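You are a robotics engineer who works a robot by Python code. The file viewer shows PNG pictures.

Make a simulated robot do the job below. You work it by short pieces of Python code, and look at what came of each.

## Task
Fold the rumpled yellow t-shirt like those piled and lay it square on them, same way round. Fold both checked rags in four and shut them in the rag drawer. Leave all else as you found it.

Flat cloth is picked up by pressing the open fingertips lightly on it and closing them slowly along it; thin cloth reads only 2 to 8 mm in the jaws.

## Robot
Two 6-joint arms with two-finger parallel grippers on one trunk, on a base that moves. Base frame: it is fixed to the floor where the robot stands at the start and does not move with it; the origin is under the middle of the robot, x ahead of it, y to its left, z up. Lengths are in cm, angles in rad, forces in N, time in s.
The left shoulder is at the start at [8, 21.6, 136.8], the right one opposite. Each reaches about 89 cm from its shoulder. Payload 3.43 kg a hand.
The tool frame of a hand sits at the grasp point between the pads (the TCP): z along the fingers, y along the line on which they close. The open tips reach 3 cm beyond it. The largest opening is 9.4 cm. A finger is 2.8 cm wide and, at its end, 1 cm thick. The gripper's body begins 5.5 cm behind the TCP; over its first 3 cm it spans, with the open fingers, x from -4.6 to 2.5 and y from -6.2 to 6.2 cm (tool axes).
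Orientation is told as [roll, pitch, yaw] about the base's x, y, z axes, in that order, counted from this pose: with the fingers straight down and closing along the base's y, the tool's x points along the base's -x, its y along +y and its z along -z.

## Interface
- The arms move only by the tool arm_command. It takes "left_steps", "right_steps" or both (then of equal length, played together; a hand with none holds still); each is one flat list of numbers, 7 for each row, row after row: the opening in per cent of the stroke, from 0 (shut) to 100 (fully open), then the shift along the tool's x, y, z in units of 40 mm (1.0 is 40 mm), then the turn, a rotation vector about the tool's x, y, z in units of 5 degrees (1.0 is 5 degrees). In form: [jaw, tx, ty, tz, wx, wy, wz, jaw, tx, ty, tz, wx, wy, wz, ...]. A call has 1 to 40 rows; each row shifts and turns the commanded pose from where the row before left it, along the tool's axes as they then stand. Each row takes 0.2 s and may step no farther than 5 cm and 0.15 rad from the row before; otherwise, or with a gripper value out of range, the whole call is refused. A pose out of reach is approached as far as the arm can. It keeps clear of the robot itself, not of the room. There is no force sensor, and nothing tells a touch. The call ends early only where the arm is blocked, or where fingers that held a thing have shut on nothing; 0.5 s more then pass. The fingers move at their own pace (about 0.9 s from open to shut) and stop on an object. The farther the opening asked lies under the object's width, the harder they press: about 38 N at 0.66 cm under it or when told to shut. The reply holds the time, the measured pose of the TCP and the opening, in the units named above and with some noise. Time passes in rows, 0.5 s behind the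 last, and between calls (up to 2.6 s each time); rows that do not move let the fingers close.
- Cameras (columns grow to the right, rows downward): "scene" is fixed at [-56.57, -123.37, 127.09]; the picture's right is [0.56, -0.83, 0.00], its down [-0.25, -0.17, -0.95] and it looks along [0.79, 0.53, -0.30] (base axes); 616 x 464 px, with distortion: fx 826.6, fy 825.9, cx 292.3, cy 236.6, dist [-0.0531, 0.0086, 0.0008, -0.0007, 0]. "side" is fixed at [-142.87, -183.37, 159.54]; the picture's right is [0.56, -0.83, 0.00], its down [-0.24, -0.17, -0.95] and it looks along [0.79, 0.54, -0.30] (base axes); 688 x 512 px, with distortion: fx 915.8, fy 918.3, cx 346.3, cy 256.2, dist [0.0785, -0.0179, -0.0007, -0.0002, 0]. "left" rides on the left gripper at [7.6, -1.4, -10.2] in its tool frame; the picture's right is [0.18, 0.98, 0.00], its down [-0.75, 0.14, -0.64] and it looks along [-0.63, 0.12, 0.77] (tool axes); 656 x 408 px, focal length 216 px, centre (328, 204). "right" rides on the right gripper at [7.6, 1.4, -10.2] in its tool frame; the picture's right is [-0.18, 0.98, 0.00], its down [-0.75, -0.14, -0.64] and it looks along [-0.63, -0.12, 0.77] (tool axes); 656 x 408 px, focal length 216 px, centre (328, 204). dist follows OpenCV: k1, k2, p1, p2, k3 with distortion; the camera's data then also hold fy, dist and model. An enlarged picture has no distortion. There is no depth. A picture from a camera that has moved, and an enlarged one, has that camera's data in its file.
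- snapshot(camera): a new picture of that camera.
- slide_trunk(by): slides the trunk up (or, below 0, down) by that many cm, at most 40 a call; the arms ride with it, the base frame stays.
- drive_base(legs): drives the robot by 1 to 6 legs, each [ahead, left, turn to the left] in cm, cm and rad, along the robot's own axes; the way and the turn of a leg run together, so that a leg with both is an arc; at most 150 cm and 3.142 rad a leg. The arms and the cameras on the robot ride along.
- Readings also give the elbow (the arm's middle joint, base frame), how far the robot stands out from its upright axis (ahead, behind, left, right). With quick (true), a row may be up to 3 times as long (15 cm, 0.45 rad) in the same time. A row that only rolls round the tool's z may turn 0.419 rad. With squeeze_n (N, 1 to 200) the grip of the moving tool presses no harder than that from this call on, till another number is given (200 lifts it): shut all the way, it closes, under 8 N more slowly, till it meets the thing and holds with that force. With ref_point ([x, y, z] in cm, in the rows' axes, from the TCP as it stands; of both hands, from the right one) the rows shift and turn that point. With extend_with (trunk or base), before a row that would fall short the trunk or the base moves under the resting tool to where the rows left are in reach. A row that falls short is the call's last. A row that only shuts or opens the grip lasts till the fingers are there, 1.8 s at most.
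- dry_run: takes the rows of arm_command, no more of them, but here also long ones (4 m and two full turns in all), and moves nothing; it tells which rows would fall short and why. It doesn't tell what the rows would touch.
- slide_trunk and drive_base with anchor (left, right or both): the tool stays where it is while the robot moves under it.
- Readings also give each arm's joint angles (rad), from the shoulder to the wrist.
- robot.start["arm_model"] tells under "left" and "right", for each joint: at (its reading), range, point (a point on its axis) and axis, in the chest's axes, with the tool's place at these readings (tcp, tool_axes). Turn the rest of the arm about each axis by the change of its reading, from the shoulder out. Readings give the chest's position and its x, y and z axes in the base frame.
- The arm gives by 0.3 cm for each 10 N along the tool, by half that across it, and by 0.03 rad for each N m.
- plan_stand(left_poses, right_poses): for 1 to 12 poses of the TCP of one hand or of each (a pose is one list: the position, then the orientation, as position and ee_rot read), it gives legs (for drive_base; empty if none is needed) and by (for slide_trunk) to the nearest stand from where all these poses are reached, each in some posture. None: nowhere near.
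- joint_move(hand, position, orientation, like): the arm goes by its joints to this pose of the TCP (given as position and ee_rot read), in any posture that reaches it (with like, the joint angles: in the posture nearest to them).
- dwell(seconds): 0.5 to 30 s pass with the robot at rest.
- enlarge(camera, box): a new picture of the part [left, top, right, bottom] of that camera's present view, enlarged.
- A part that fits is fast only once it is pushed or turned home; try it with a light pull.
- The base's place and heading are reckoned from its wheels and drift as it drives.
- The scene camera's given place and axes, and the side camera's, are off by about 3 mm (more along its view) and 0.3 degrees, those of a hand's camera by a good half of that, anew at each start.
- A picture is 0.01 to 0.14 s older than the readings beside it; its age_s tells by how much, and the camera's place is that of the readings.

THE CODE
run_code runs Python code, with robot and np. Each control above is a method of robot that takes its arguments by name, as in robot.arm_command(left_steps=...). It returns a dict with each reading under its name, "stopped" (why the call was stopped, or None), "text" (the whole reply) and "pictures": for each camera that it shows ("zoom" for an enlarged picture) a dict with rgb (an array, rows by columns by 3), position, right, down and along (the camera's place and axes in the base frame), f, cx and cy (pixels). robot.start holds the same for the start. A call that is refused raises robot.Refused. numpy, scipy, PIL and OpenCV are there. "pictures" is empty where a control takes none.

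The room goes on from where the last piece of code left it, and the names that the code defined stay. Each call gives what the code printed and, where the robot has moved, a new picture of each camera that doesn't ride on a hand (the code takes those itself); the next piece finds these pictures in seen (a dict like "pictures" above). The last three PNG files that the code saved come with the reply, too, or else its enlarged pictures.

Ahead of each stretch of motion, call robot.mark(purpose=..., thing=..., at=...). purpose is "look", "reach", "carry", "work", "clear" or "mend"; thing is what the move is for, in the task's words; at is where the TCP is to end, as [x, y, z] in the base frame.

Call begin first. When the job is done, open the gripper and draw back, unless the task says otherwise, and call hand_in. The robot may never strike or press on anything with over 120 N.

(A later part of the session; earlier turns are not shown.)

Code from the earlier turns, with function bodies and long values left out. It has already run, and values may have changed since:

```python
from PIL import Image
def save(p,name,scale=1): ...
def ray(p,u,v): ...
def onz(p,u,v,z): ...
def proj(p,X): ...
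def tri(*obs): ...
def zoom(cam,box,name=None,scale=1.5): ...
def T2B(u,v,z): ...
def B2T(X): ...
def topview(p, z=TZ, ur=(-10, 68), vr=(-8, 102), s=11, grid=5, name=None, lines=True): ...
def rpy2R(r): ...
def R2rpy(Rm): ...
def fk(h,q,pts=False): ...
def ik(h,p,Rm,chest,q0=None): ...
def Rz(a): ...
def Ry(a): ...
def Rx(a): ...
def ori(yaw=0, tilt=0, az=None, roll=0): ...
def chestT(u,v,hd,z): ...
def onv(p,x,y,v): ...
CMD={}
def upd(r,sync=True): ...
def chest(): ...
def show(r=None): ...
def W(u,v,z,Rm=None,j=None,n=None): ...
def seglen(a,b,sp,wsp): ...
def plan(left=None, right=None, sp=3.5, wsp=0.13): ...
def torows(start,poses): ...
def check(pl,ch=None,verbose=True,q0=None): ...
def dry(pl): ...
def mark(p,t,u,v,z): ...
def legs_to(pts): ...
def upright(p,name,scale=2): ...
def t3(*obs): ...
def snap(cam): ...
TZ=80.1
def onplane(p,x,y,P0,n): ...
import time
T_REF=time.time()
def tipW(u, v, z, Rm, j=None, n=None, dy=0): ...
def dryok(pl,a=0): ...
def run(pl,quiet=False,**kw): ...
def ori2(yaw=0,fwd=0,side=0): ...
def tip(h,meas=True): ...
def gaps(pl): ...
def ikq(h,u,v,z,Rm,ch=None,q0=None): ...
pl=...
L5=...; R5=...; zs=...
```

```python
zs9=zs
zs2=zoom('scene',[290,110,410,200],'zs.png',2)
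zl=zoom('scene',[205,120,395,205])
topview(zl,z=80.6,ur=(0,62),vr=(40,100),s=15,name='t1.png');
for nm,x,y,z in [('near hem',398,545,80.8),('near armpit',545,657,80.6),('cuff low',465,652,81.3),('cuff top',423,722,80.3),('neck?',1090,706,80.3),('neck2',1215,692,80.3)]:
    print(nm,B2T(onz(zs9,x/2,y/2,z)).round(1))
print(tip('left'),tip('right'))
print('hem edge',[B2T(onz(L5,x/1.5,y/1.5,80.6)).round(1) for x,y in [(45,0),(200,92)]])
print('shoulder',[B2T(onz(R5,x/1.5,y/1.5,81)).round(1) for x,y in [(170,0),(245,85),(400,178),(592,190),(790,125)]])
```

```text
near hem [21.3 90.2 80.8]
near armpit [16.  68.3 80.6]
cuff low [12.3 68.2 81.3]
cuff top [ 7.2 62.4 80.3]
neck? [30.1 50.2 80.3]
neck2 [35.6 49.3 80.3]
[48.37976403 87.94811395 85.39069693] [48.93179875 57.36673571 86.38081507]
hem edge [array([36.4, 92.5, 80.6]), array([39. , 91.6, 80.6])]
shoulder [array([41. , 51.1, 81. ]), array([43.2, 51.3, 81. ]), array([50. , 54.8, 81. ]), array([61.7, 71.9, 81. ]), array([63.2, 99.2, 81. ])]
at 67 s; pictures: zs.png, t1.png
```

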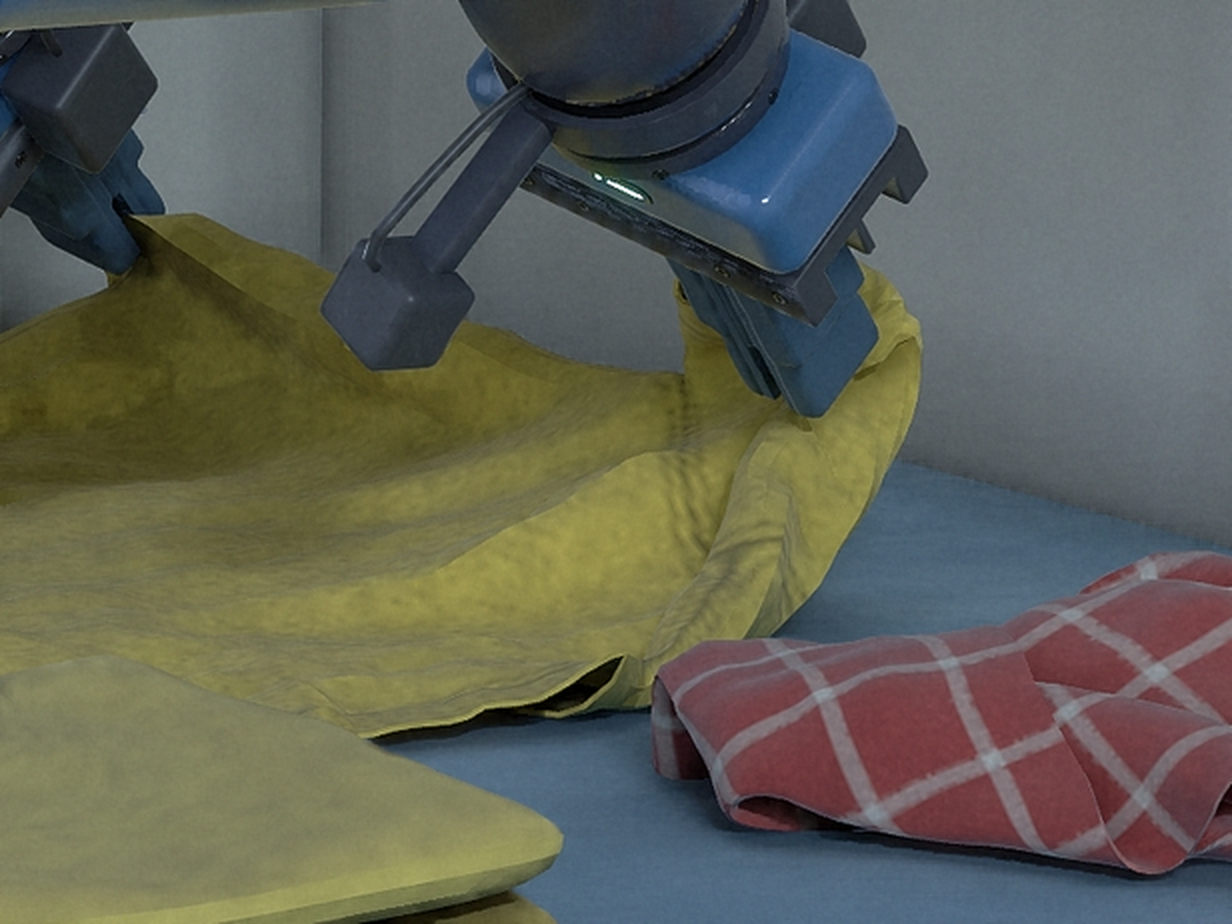

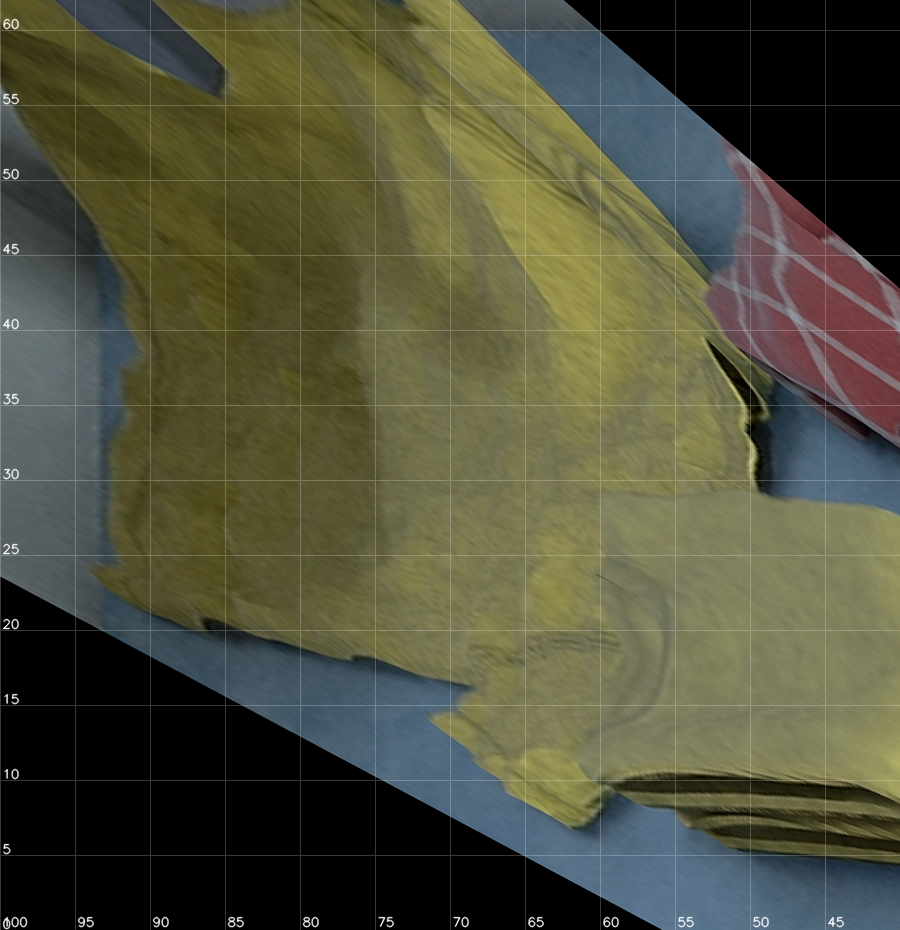

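```python
SN=np.array([30.5,51.9]);STH=np.radians(8.5)
def sh(d,l):
    a=np.array([np.sin(STH),np.cos(STH)]);n=np.array([np.cos(STH),-np.sin(STH)]);return SN+d*a+l*n
def shW(d,l,h,Rm,j=None,n=None,dy=0): 
    q=sh(d,l);return tipW(q[0],q[1],TZ+h,Rm,j,n,dy)
pl=plan(left=[shW(38.3,10.3,5.4,ori2(-93,44,22),0),shW(38.3,7.5,5.2,ori2(-96,40,19),0),shW(38.3,5.3,4,ori2(-98,37,16),0),shW(38.3,3.9,2.4,ori2(-98,35,15),0)],
        right=[shW(8.3,14,10,ori2(-12,40,15),0),shW(8.4,7.5,11,ori2(-25,32,8),0),shW(8.6,1.2,7.5,ori2(-37,24,3),0),shW(8.7,-3.6,2.4,ori2(-45,15,0),0)],sp=2.2,wsp=.12)
print(gaps(pl));check(pl)
mark('work','yellow t-shirt',34,75,85)
if run(pl):
    zs=zoom('scene',[200,100,400,215],'zs.png',2)
    R5=snap('right');save(R5,'R.png',1.5);L5=snap('left');save(L5,'L.png',1.5)
```

```text
[30.5 30.5 30.6 30.5 30.4 30.5 30.3 30.2 30.2 30.2 30.2 30.3 30.4 30.5]
left 14 rows; bad [] .. [] maxjump 0.09 qmin [-0.01  0.27  1.08 -0.61 -1.   -1.66] qmax [ 0.1   0.43  1.35 -0.24 -0.79 -1.13] elbow zmin 103.0 umin -5.0
right 14 rows; bad [] .. [] maxjump 0.19 qmin [-0.57  0.33  1.09 -0.16 -1.5   0.13] qmax [-0.27  0.49  1.49  0.2  -0.78  1.35] elbow zmin 104.0 umin -5.0
left uvz [38.35 88.33 84.93] rpy [ 34.6  16.9 -88.1] w 0.28 q [ 0.1   0.27  0.    1.35 -0.24 -0.99 -1.66] elbow [ -5.  80. 103.]
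right uvz [27.29 61.02 85.53] rpy [ 10.6 -10.5 -46. ] w 0.28 q [-0.57  0.33  0.    1.39 -0.14 -1.5   1.35] elbow [ -5.  44. 104.]
t 71.2 stopped None base [-25.9  57. ] 0.5 chest z 137.32
at 71 s; pictures: scene, side, zs.png, R.png, L.png
```

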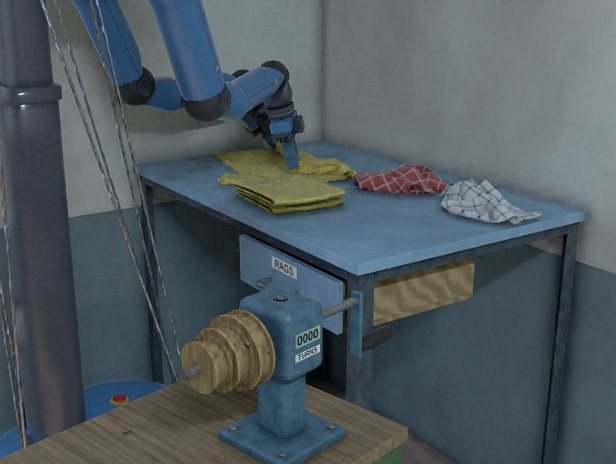

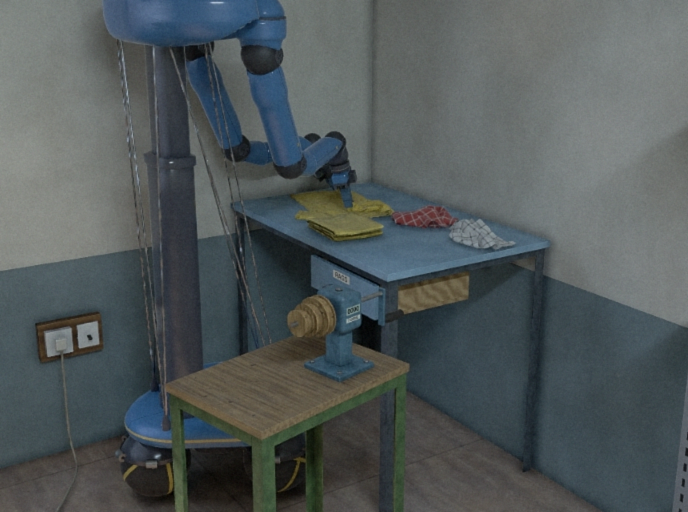

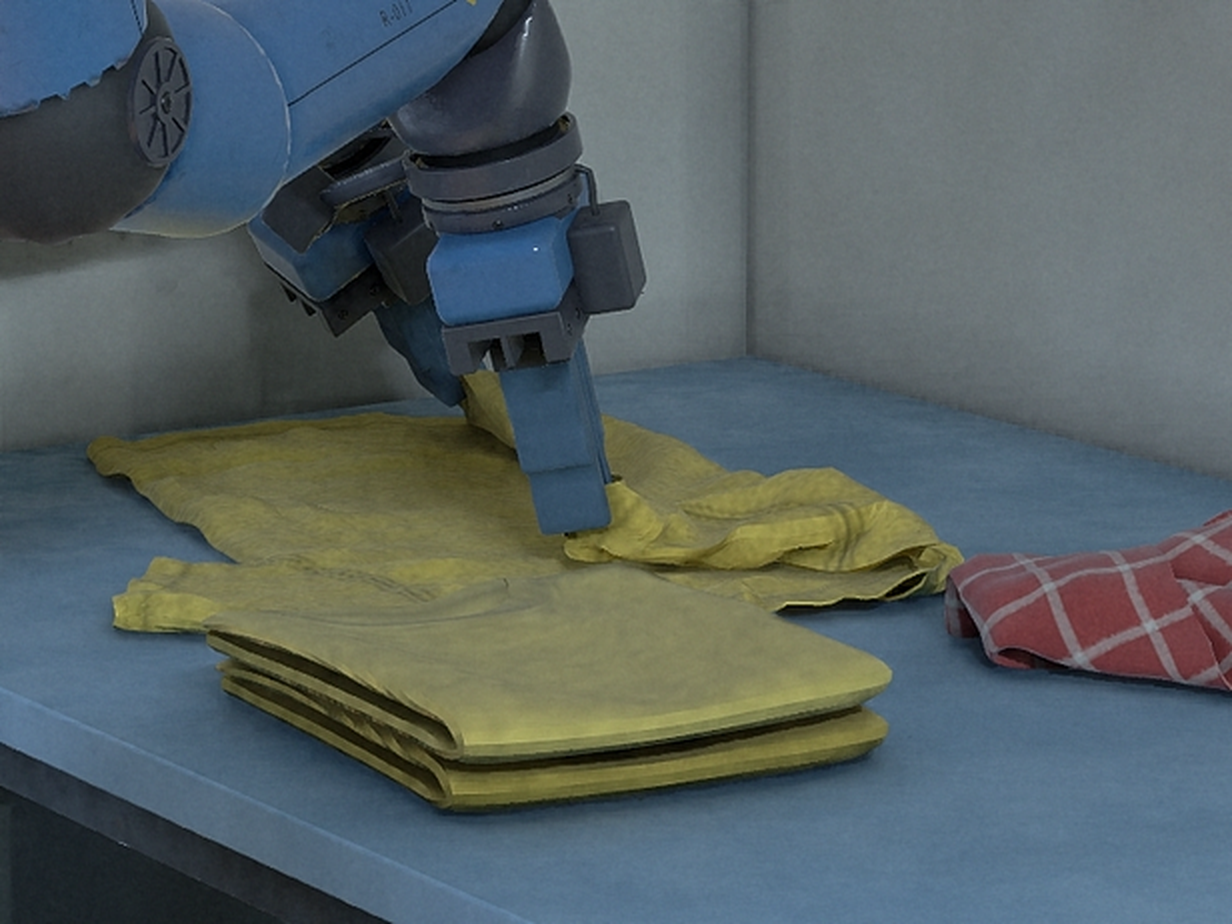

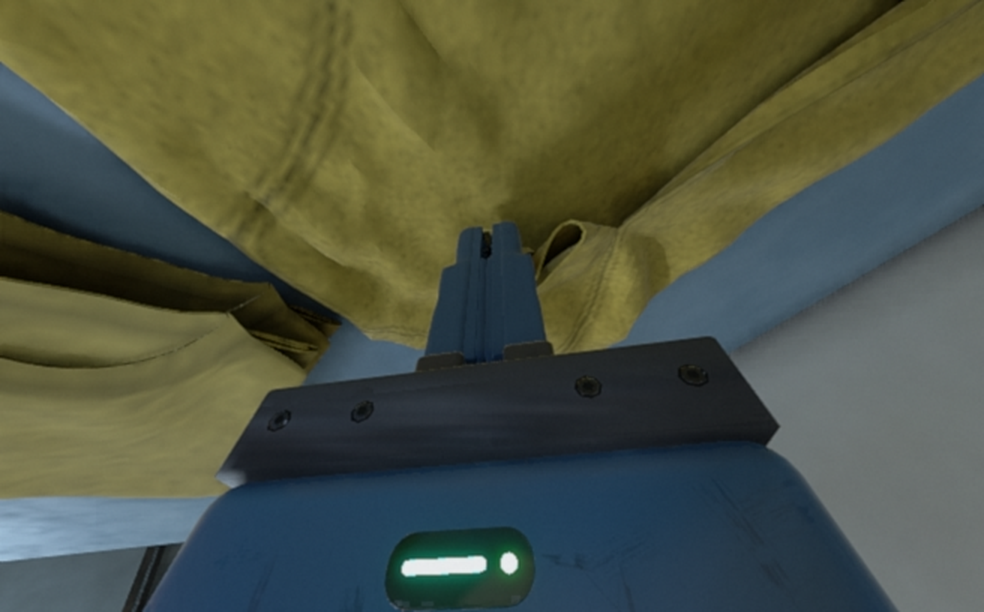

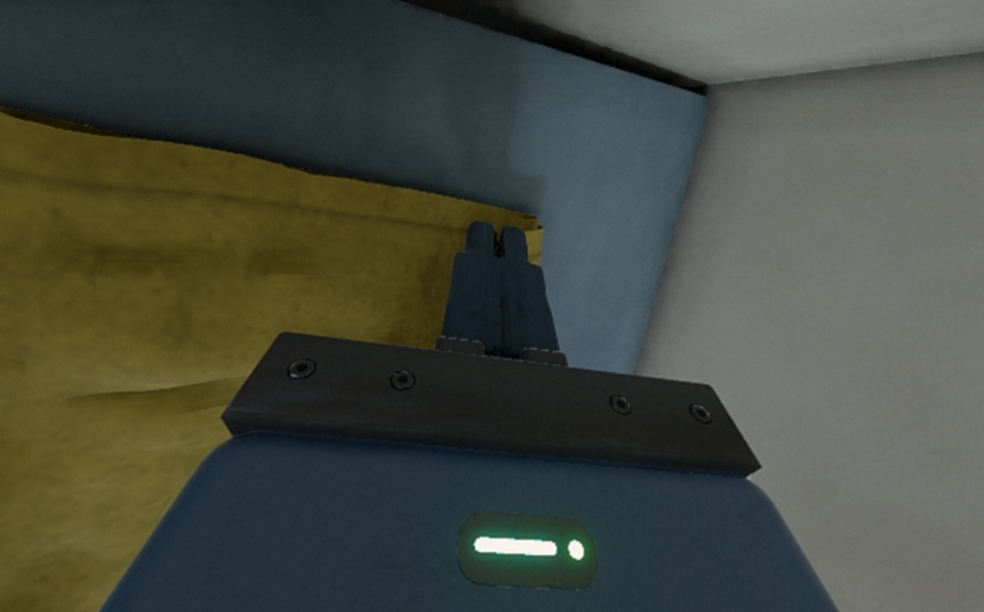

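```python
def tosh(P):
    q=np.array(P[:2])-SN;return np.array([q@[np.sin(STH),np.cos(STH)],q@[np.cos(STH),-np.sin(STH)]]).round(1)
def pz(p,x,y,z,s=2): return B2T(onz(p,x/s,y/s,z)).round(1)
for nm,p,x,y,z in [('hem fold',L5,541,222,81),('hem',L5,300,168,80.5),('hem',L5,0,108,80.5),('fold mid',R5,740,237,81),('fold mid',R5,980,78,81),('fold armpit',R5,635,335,81.5),('near neck',R5,372,337,80.4),('near shoulder',R5,240,250,80.5),('wall corner',L5,707,92,80.1)]:
    P=pz(p,x,y,z,1.5);print(nm,P,tosh(P))
zs2=zoom('scene',[270,140,370,200],'zs.png',2)
a=topview(L5,z=80.7,ur=(20,55),vr=(70,100),s=20);b=topview(R5,z=80.9,ur=(15,50),vr=(48,88),s=20)
Image.fromarray(np.hstack([a,b])).save('t1.png')
```

```text
hem fold [44.5 90.  81. ] [39.8  8.2]
hem [33.  92.6 80.5] [40.6 -3.5]
hem [26.9 93.9 80.5] [41.  -9.8]
fold mid [43.4 68.2 81. ] [18.  10.3]
fold mid [45.3 79.6 81. ] [29.6 10.5]
fold armpit [44.7 58.5 81.5] [ 8.6 13.1]
near neck [26.3 50.4 80.4] [-2.1 -3.9]
near shoulder [18.7 54.7 80.5] [  1.  -12.1]
wall corner [61.8 98.4 80.1] [50.6 24.1]
at 71 s; pictures: zs.png, t1.png
```

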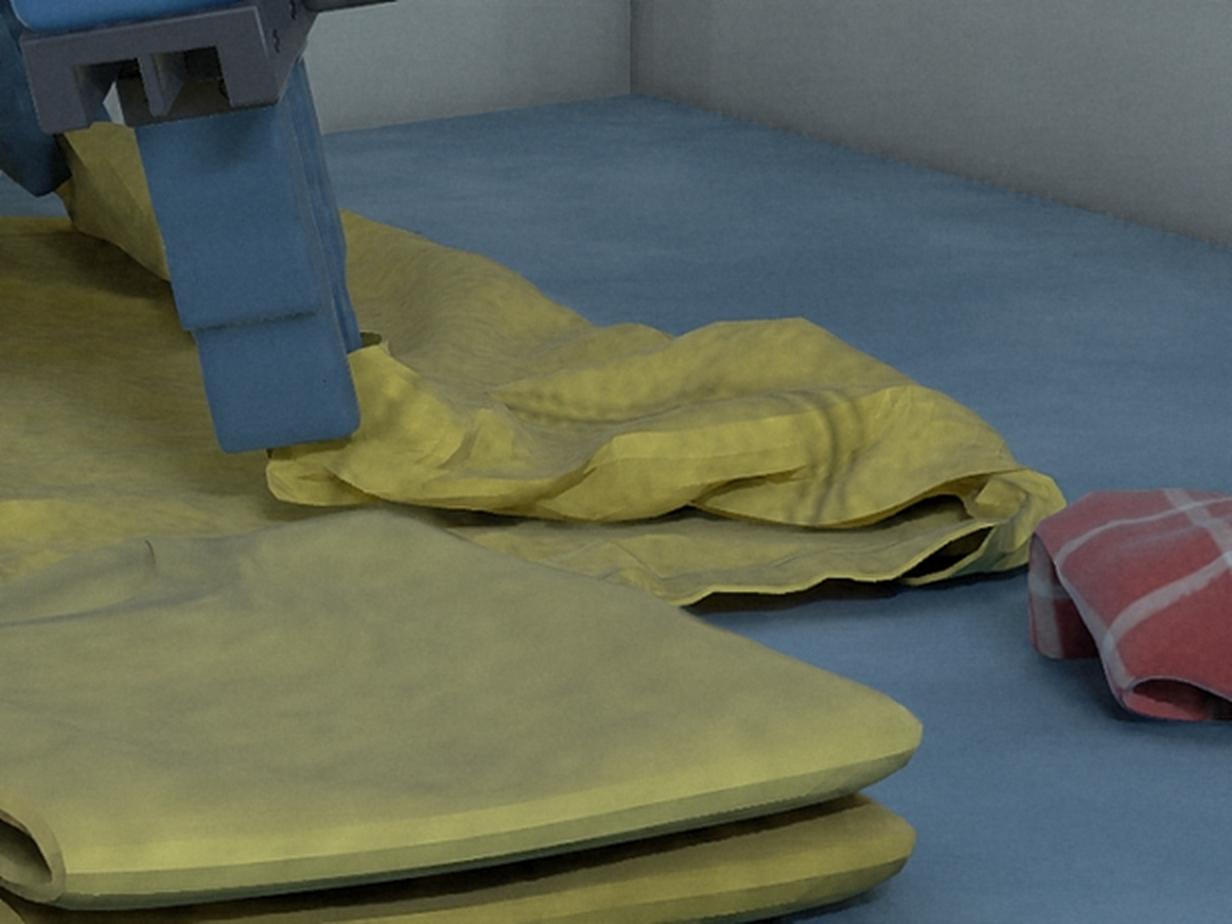

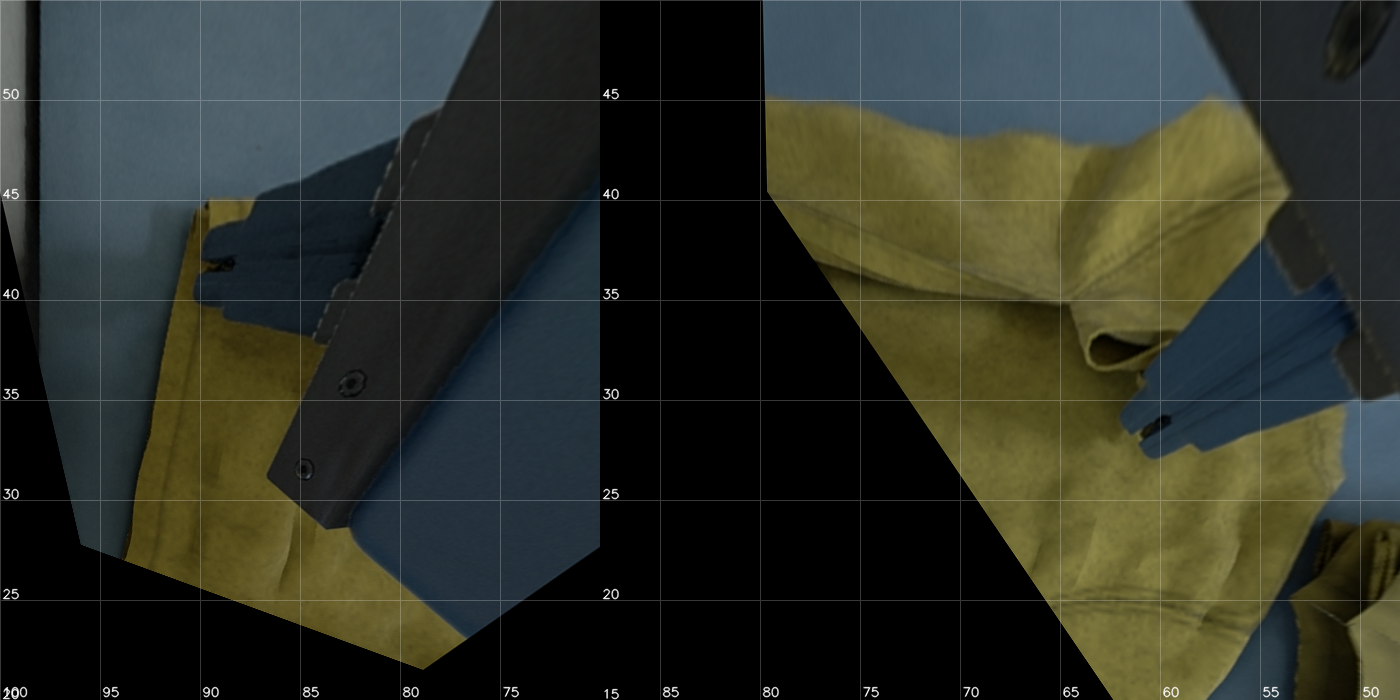

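```python
mark('clear','yellow t-shirt',10,70,104)
Rl=ori2(-98,35,15);Rr=ori2(-45,15,0)
pl=plan(left=[shW(38.3,4.6,2.4,Rl,26,3),shW(38,1.2,4.6,Rl,26,2),tipW(27,86,95,ori2(-65,25,10),45),tipW(13,81,102,ori2(-10,14,0),55)],
        right=[shW(8.7,-3.2,2.4,Rr,26,3),shW(9.8,-5.4,5.2,Rr,26,2),tipW(17,59,95,ori2(-25,14,0),45),tipW(9,54,102,ori2(10,14,0),55)],sp=3,wsp=.14)
check(pl)
if run(pl):
    R5=snap('right');save(R5,'R.png',2);L5=snap('left');save(L5,'L.png',2)
    a=topview(zoom('left',[100,0,500,250]),z=80.8,ur=(0,55),vr=(45,100),s=18,name='t1.png')
```

```text
left 17 rows; bad [(13, 0.8), (14, 2.3), (15, 3.5), (16, 4.6)] .. [(16, 4.6)] maxjump 0.15 qmin [ 0.07 -0.15  1.31 -0.25 -2.01 -1.7 ] qmax [ 0.11  0.29  2.52  0.03 -0.99 -0.25] elbow zmin 101.0 umin -20.0
right 17 rows; bad [(10, 0.8), (11, 1.7), (12, 2.5), (13, 3.3)] .. [(16, 5.6)] maxjump 0.13 qmin [-0.71 -0.1   1.36 -0.19 -2.01  0.42] qmax [-0.56  0.35  2.44 -0.14 -1.49  1.38] elbow zmin 101.0 umin -18.0
DRY: left hand would fall short: row 14, 15, 16, 17 (row 14: joint 5 at its end (1 is at the shoulder); short by 1.0 cm and 0.07 rad; the last pose is in reach with the trunk moved by 10.0 cm; with extend_with the robot looks for a place from which the rows are in reach)
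right hand would fall short: row 11, 12, 13, 14, 15, 16, 17 (row 11: joint 5 at its end (1 is at the shoulder); short by 1.3 cm and 0.052 rad; the last pose is in reach with the trunk moved by 10.0 cm; with extend_with the robot looks for a place from which the rows are in reach)
not run from row 0
at 71 s; pictures: scene, side
```

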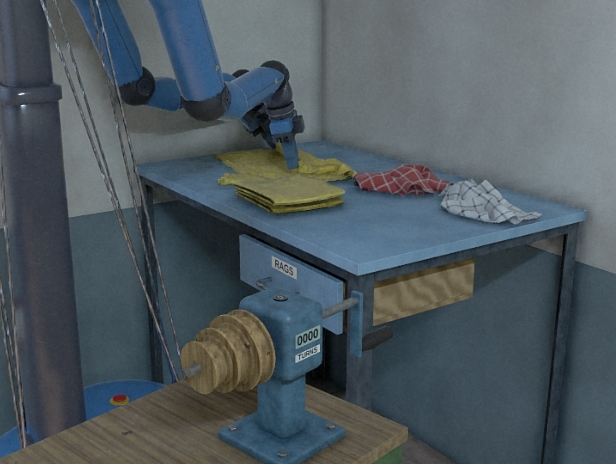

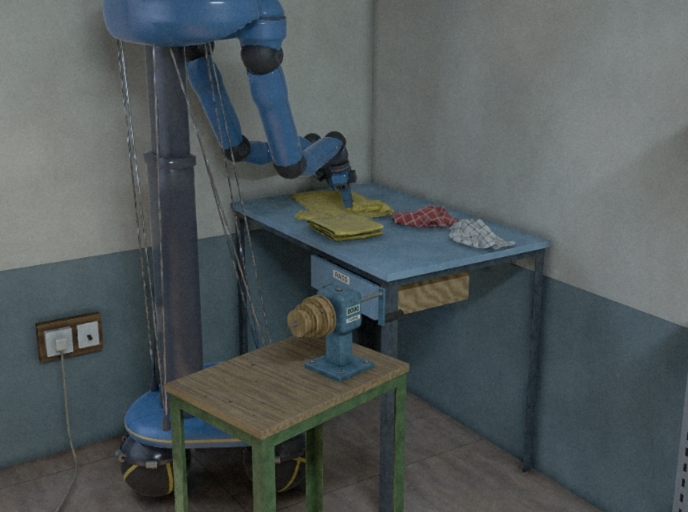

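```python
pl=plan(left=[shW(38.3,4.6,2.4,Rl,26,3),shW(38,1.2,4.6,Rl,26,2),tipW(27,86,92,ori2(-65,25,10),45),tipW(14,81,95,ori2(-10,18,0),55)],
        right=[shW(8.7,-3.2,2.4,Rr,26,3),shW(9.8,-5.4,5.2,Rr,26,2),tipW(17,59,92,ori2(-25,17,0),45),tipW(9,54,95,ori2(10,19,0),55)],sp=3,wsp=.14)
check(pl)
if run(pl):
    r=robot.slide_trunk(by=6);upd(r);show()
    R5=snap('right');save(R5,'R.png',2);L5=snap('left');save(L5,'L.png',2)
    zL=zoom('left',[100,0,500,250]);a=topview(zL,z=80.8,ur=(0,55),vr=(45,100),s=18,name='t1.png')
```

```text
left 17 rows; bad [] .. [] maxjump 0.14 qmin [ 0.08 -0.18  1.31 -0.25 -1.91 -1.7 ] qmax [ 0.11  0.29  2.4   0.03 -0.99 -0.26] elbow zmin 101.0 umin -21.0
right 17 rows; bad [] .. [] maxjump 0.12 qmin [-0.77 -0.13  1.36 -0.25 -1.97  0.47] qmax [-0.56  0.35  2.35 -0.14 -1.49  1.38] elbow zmin 101.0 umin -18.0
left uvz [13.05 80.94 97.87] rpy [  3.1 -17.5 -10.3] w 5.08 q [ 0.09 -0.18  0.    2.4   0.03 -1.92 -0.25] elbow [-21.  78. 101.]
right uvz [ 7.9  54.01 97.91] rpy [ -3.5 -19.   10.5] w 5.2 q [-0.78 -0.13  0.    2.35 -0.26 -1.97  0.48] elbow [-18.  35. 101.]
t 75.3 stopped None base [-25.9  57. ] 0.5 chest z 137.32
left uvz [ 13.05  80.93 103.86] rpy [  3.2 -17.5 -10.4] w 5.08 q [ 0.09 -0.17  0.    2.4   0.03 -1.92 -0.26] elbow [-21.  78. 107.]
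right uvz [  7.85  53.97 103.81] rpy [ -3.5 -19.   10.4] w 5.2 q [-0.78 -0.13  0.    2.35 -0.26 -1.97  0.48] elbow [-18.  35. 107.]
t 76.6 stopped None base [-25.9  56.7] 0.2 chest z 143.3
at 77 s; pictures: scene, side, R.png, L.png, t1.png
```

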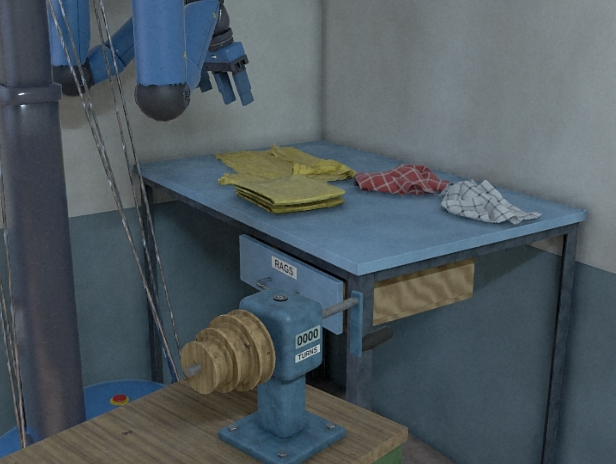

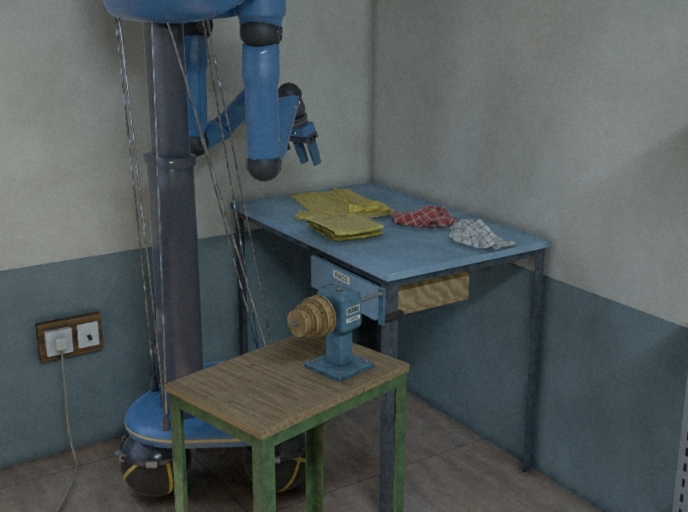

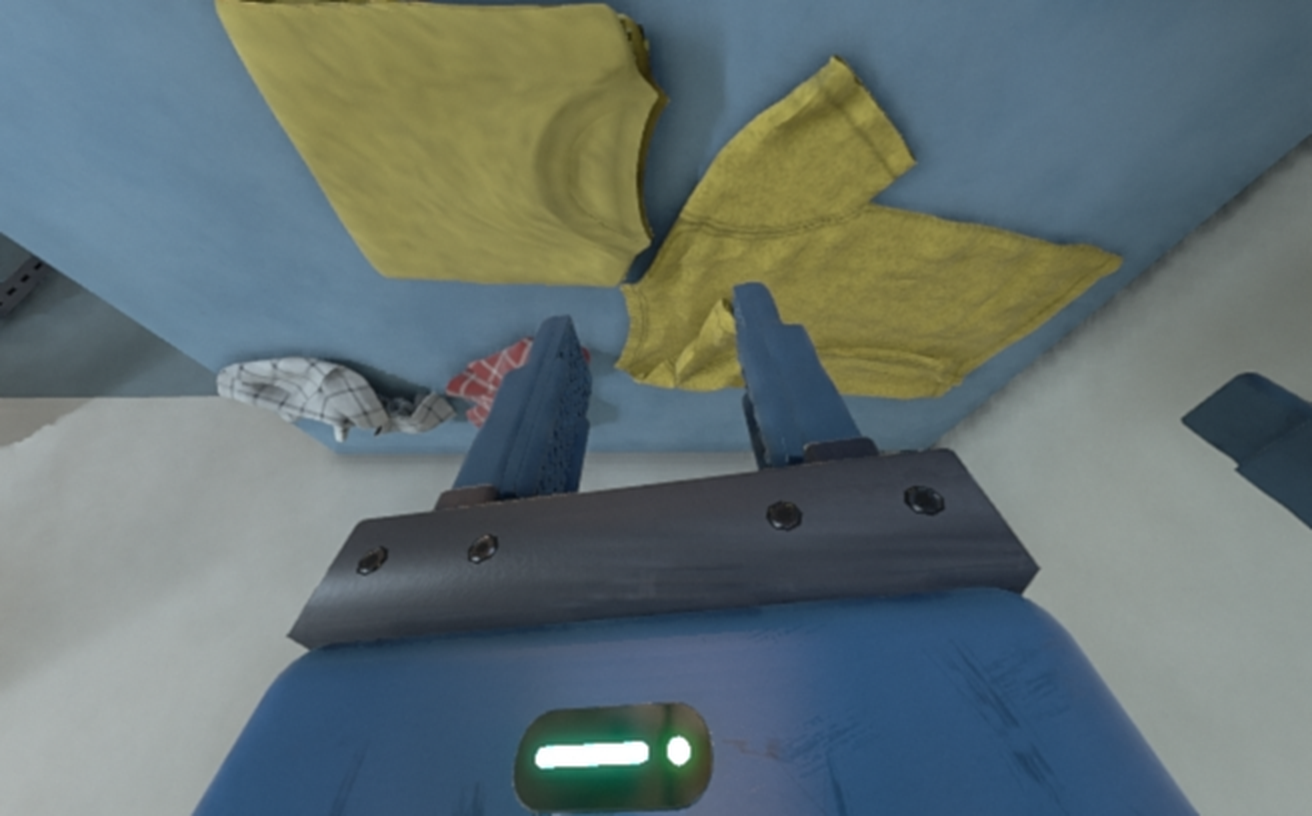

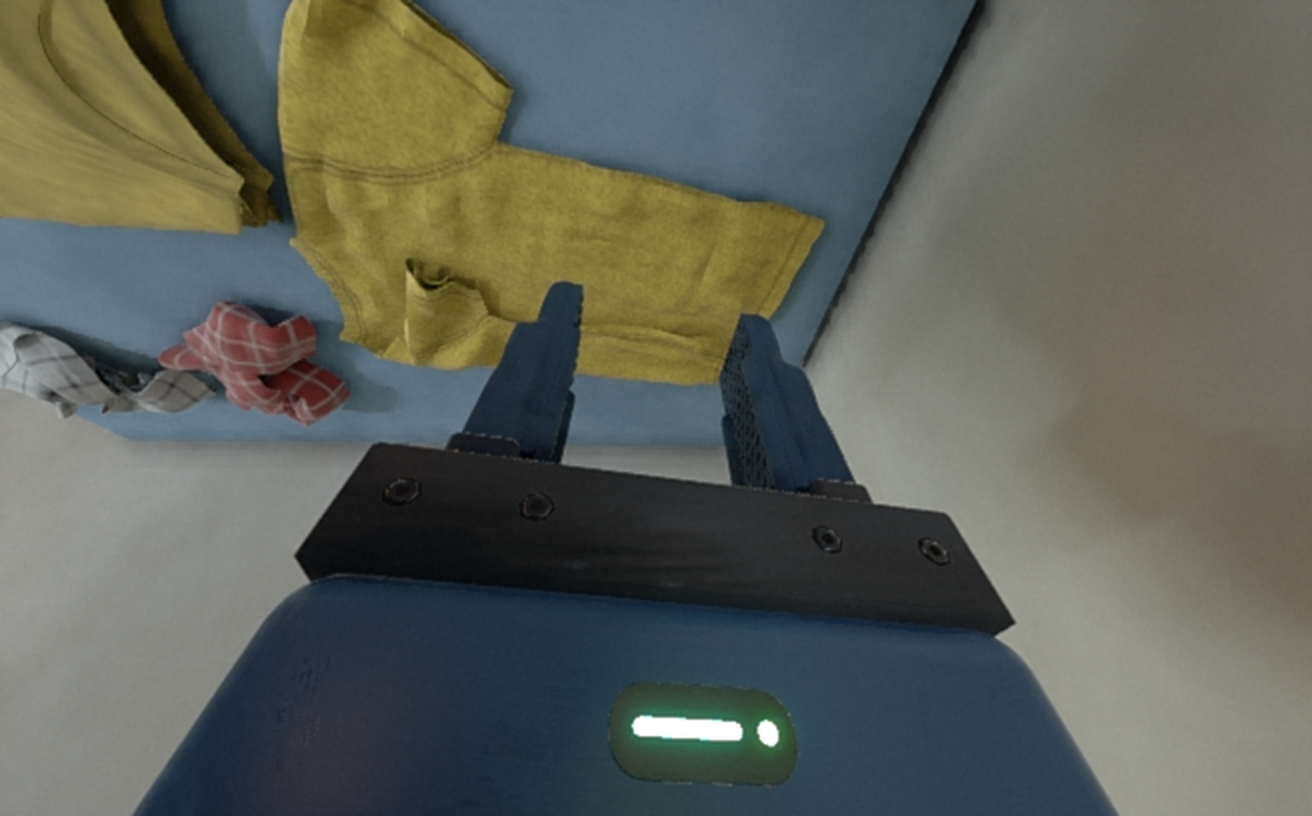

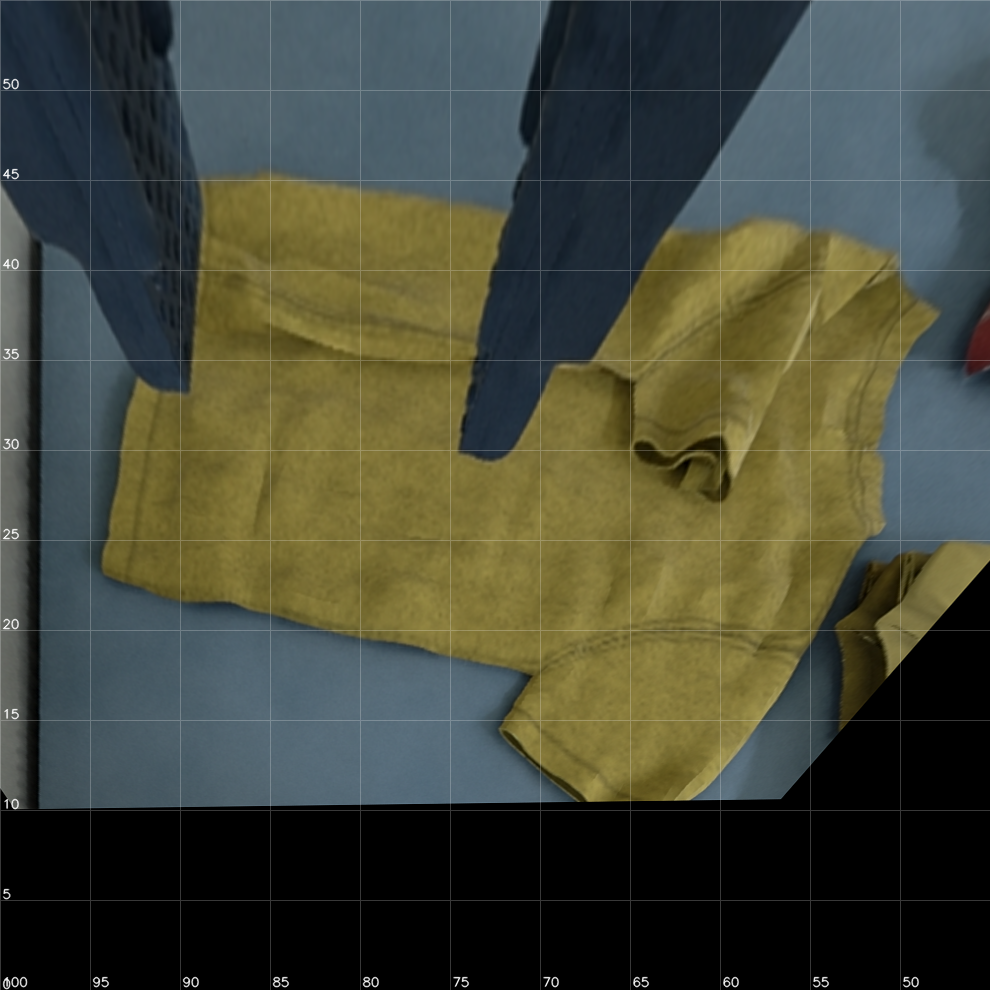

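```python
zR=zoom('right',[295,15,575,215],'zr.png',2);zL=zoom('left',[130,0,430,205],'zl.png',2)
topview(zR,z=80.7,ur=(2,52),vr=(44,100),s=18,name='t1.png');
```

```text
at 77 s; pictures: zr.png, zl.png, t1.png
```

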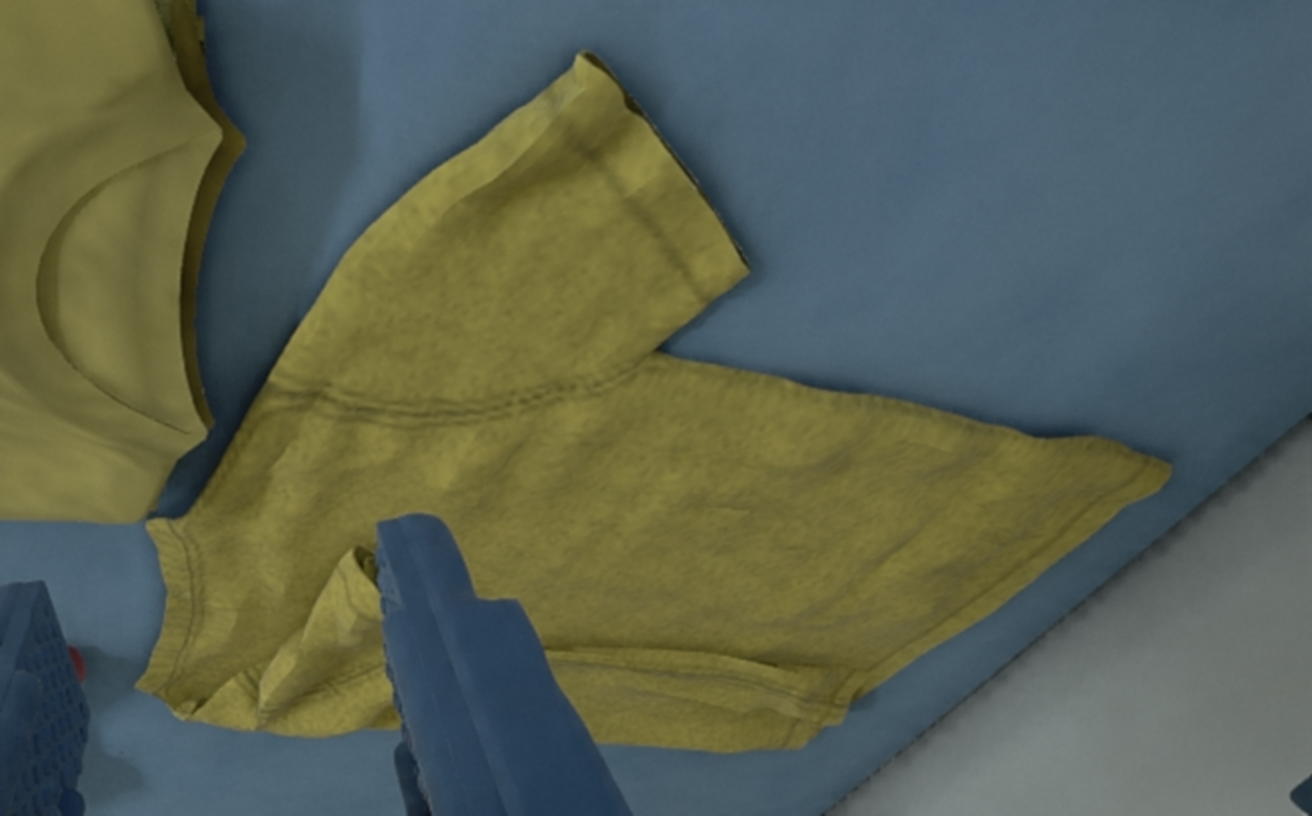

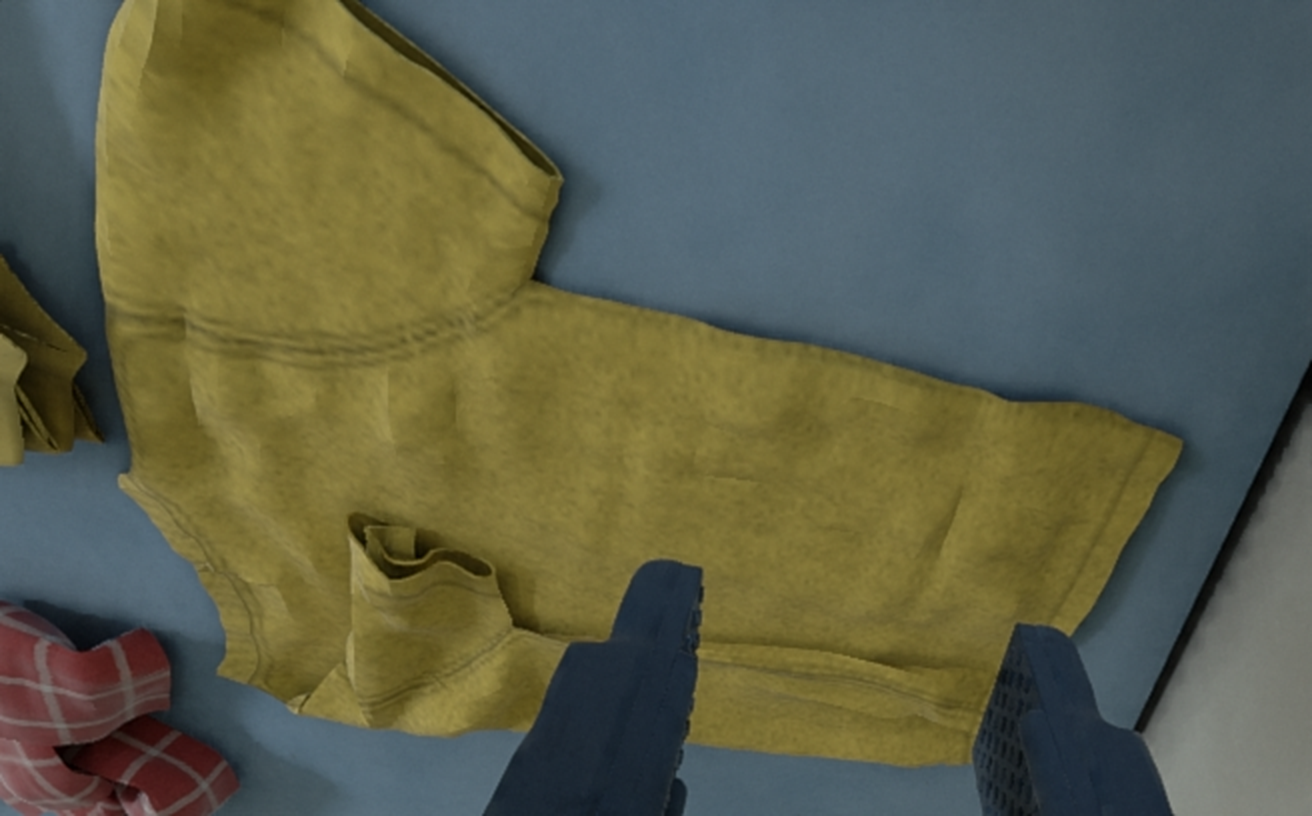

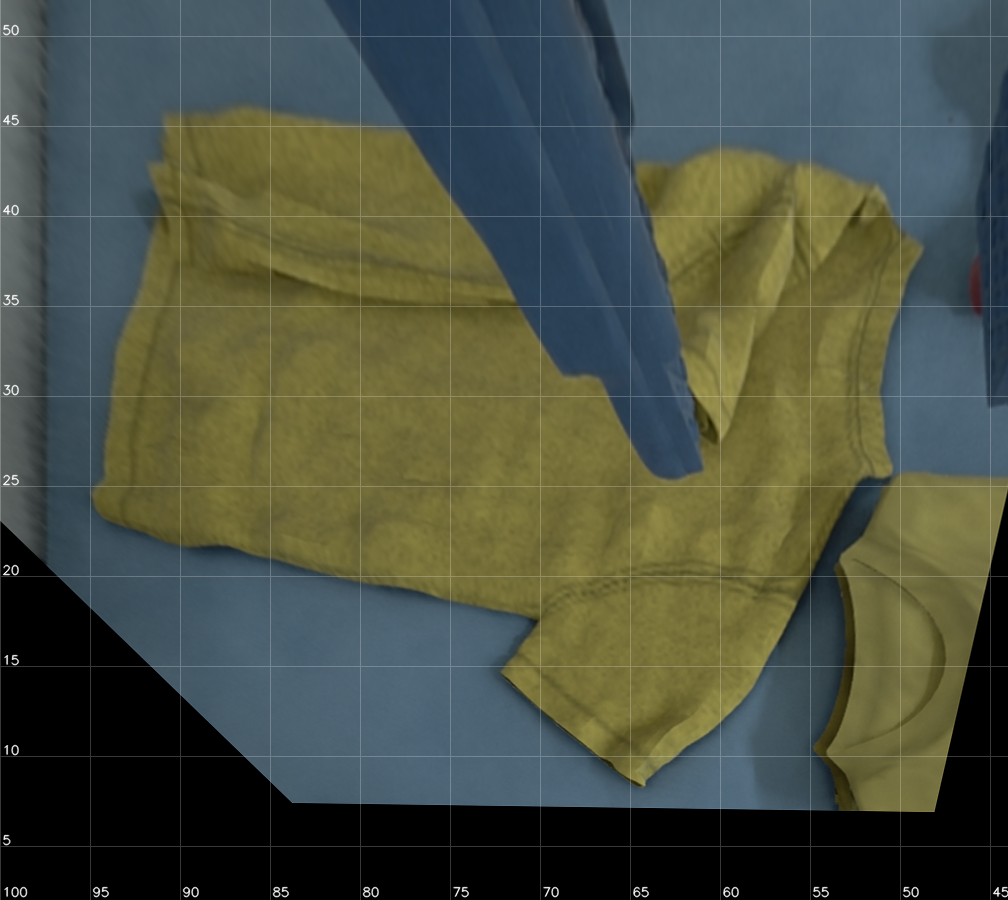

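```python
for nm,a,b in [('near neck',(120,476),(147,521)),('far neck',(218,672),(136,686)),('far sh fold',(292,710),(182,717)),('armpit',(535,281),(656,351)),('cuff low',(560,180),(749,270)),('near hem',(1183,440),(1171,468)),('far cuff',(349,516),(356,546)),('sh seam',(106,303),(270,380)),('far sh seam',(372,725),(260,730))]:
    print(nm,t3((zL,*a),(zR,*b)))
print(pz(zR,583,52,81),pz(zR,806,746,81.2),pz(zR,845,722,82),pz(zR,862,692,80.5))
zs=zoom('scene',[205,125,365,195],'zs.png',2)
print((time.time()-T_REF)/60)
```

```text
near neck (array([26.05, 50.49, 80.15]), [0.11, 0.11])
far neck (array([36.36, 49.09, 81.94]), [0.11, 0.11])
far sh fold (array([39.08, 51.5 , 82.17]), [0.11, 0.11])
armpit (array([17.8 , 70.4 , 80.33]), [0.03, 0.03])
cuff low (array([14.62, 72.17, 80.68]), [0.01, 0.01])
near hem (array([23.27, 94.36, 80.72]), [0.07, 0.07])
far cuff (array([26.84, 60.08, 81.29]), [0.04, 0.04])
sh seam (array([18.31, 55.83, 81.09]), [0.01, 0.01])
far sh seam (array([39.21, 55.96, 83.03]), [0.11, 0.11])
[ 8.2 64.2 81. ] [44.6 90.5 81.2] [40.7 90.4 82. ] [39.8 91.4 80.5]
20.051075959205626
at 77 s; pictures: zs.png
```

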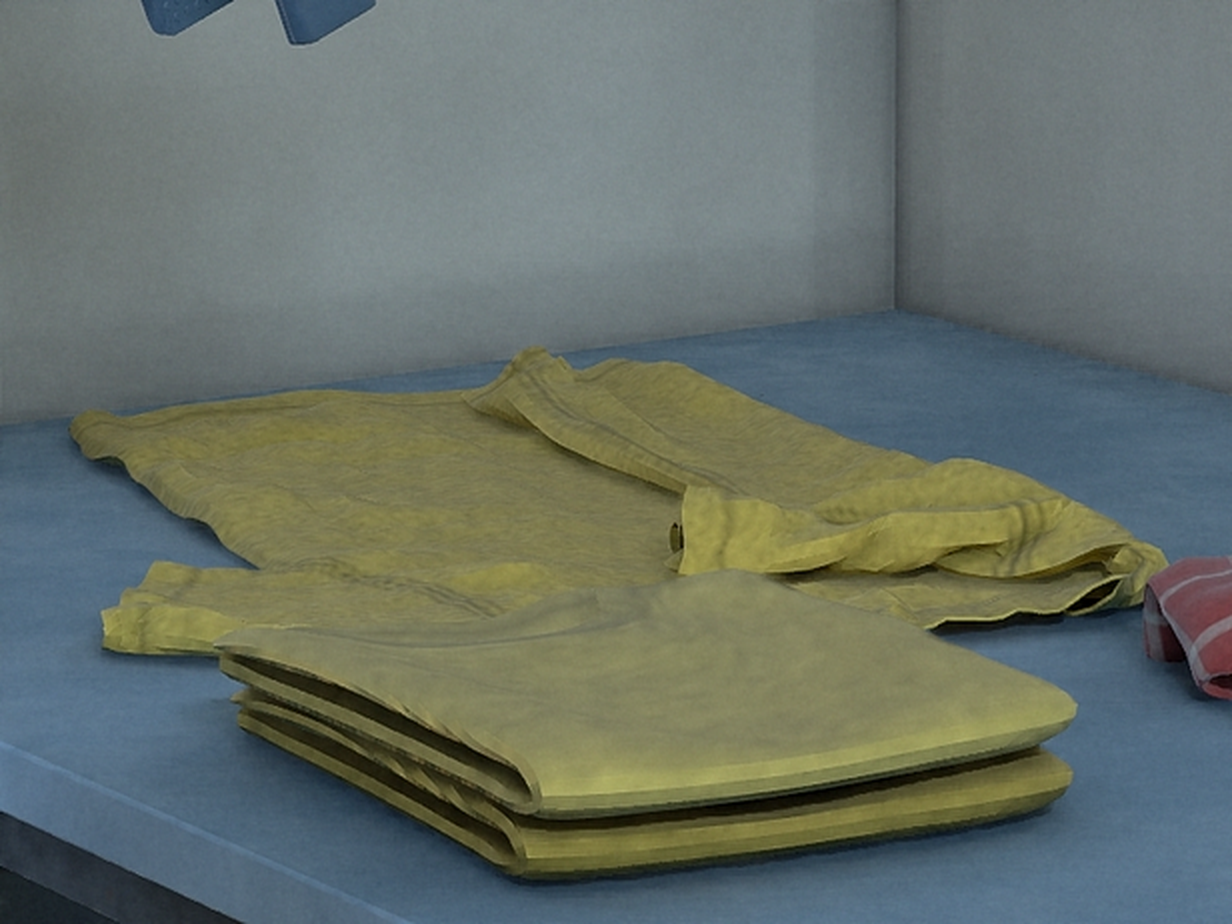

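```python
SN=np.array([31.2,49.8]);STH=np.radians(7.8)
print(tosh([8.2,64.2]),tosh([23.27,94.36]),tosh([22.6,92.0]),tosh([17.8,70.4]))
# yaw 82: tool y points toward the robot, so the inner (far) finger is at -y
Rl=ori2(82,3,4);Rr=ori2(82,3,0)
jo=45;hw=jo*.094/2
pl=plan(left=[shW(40.6,-12.6,6,ori2(75,6,6),jo,dy=-hw),shW(40.6,-11.7,1.5,Rl,jo,2,dy=-hw),shW(40.6,-11.7,.25,Rl,jo,2,dy=-hw)],
        right=[shW(10.7,-22,6,ori2(75,6,0),50,dy=-2.35),shW(10.7,-21.6,1.5,Rr,50,2,dy=-2.35),shW(10.7,-21.6,.2,Rr,50,2,dy=-2.35)],sp=3,wsp=.14)
check(pl)
print('max v of left body',max(B2T(P+Q@np.array([x,y,z]))[1] for P,Q,j in pl['left'] for x in(-5.5,2.5) for y in(-6.2,6.2) for z in(-5.5,-12)))
mark('reach','yellow t-shirt',17,78,83.3)
if run(pl):
    print(tip('left'),tip('left',False),tip('right'),tip('right',False))
    zR=zoom('right',[200,40,456,200],'zr.png',1.5);zL=zoom('left',[200,40,456,200],'zl.png',1.5)
```

```text
[ 11.1 -24.7] [ 43.1 -13.9] [ 40.6 -14.2] [ 18.6 -16.1]
left 15 rows; bad [] .. [] maxjump 0.12 qmin [ 0.11 -0.16  1.37 -0.07 -1.88 -0.15] qmax [ 0.29  0.17  2.34  0.01 -1.47  1.15] elbow zmin 107.0 umin -20.0
right 15 rows; bad [] .. [] maxjump 0.09 qmin [-0.87 -0.13  1.5  -0.23 -1.93 -0.6 ] qmax [-0.78  0.07  2.3  -0.04 -1.53  0.4 ] elbow zmin 107.0 umin -18.0
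max v of left body 98.26966674618106
left uvz [22.98 91.69 83.34] rpy [-2.6 -4.6 82.2] w 4.18 q [ 0.28  0.17  0.    1.38 -0.05 -1.47  1.15] elbow [ -9.  81. 108.]
right uvz [ 8.64 63.63 83.27] rpy [-2.5 -0.6 82. ] w 4.58 q [-0.83  0.07  0.    1.5  -0.03 -1.54 -0.6 ] elbow [-14.  40. 107.]
t 80.1 stopped None base [-25.9  56.7] 0.2 chest z 143.29
[23.14289108 91.90983123 80.35262216] [23.02568126 91.9058686  80.26089144] [ 8.77906215 63.6459945  80.27305339] [ 8.92806256 63.65951504 80.17820743]
at 80 s; pictures: scene, side, zr.png, zl.png
```

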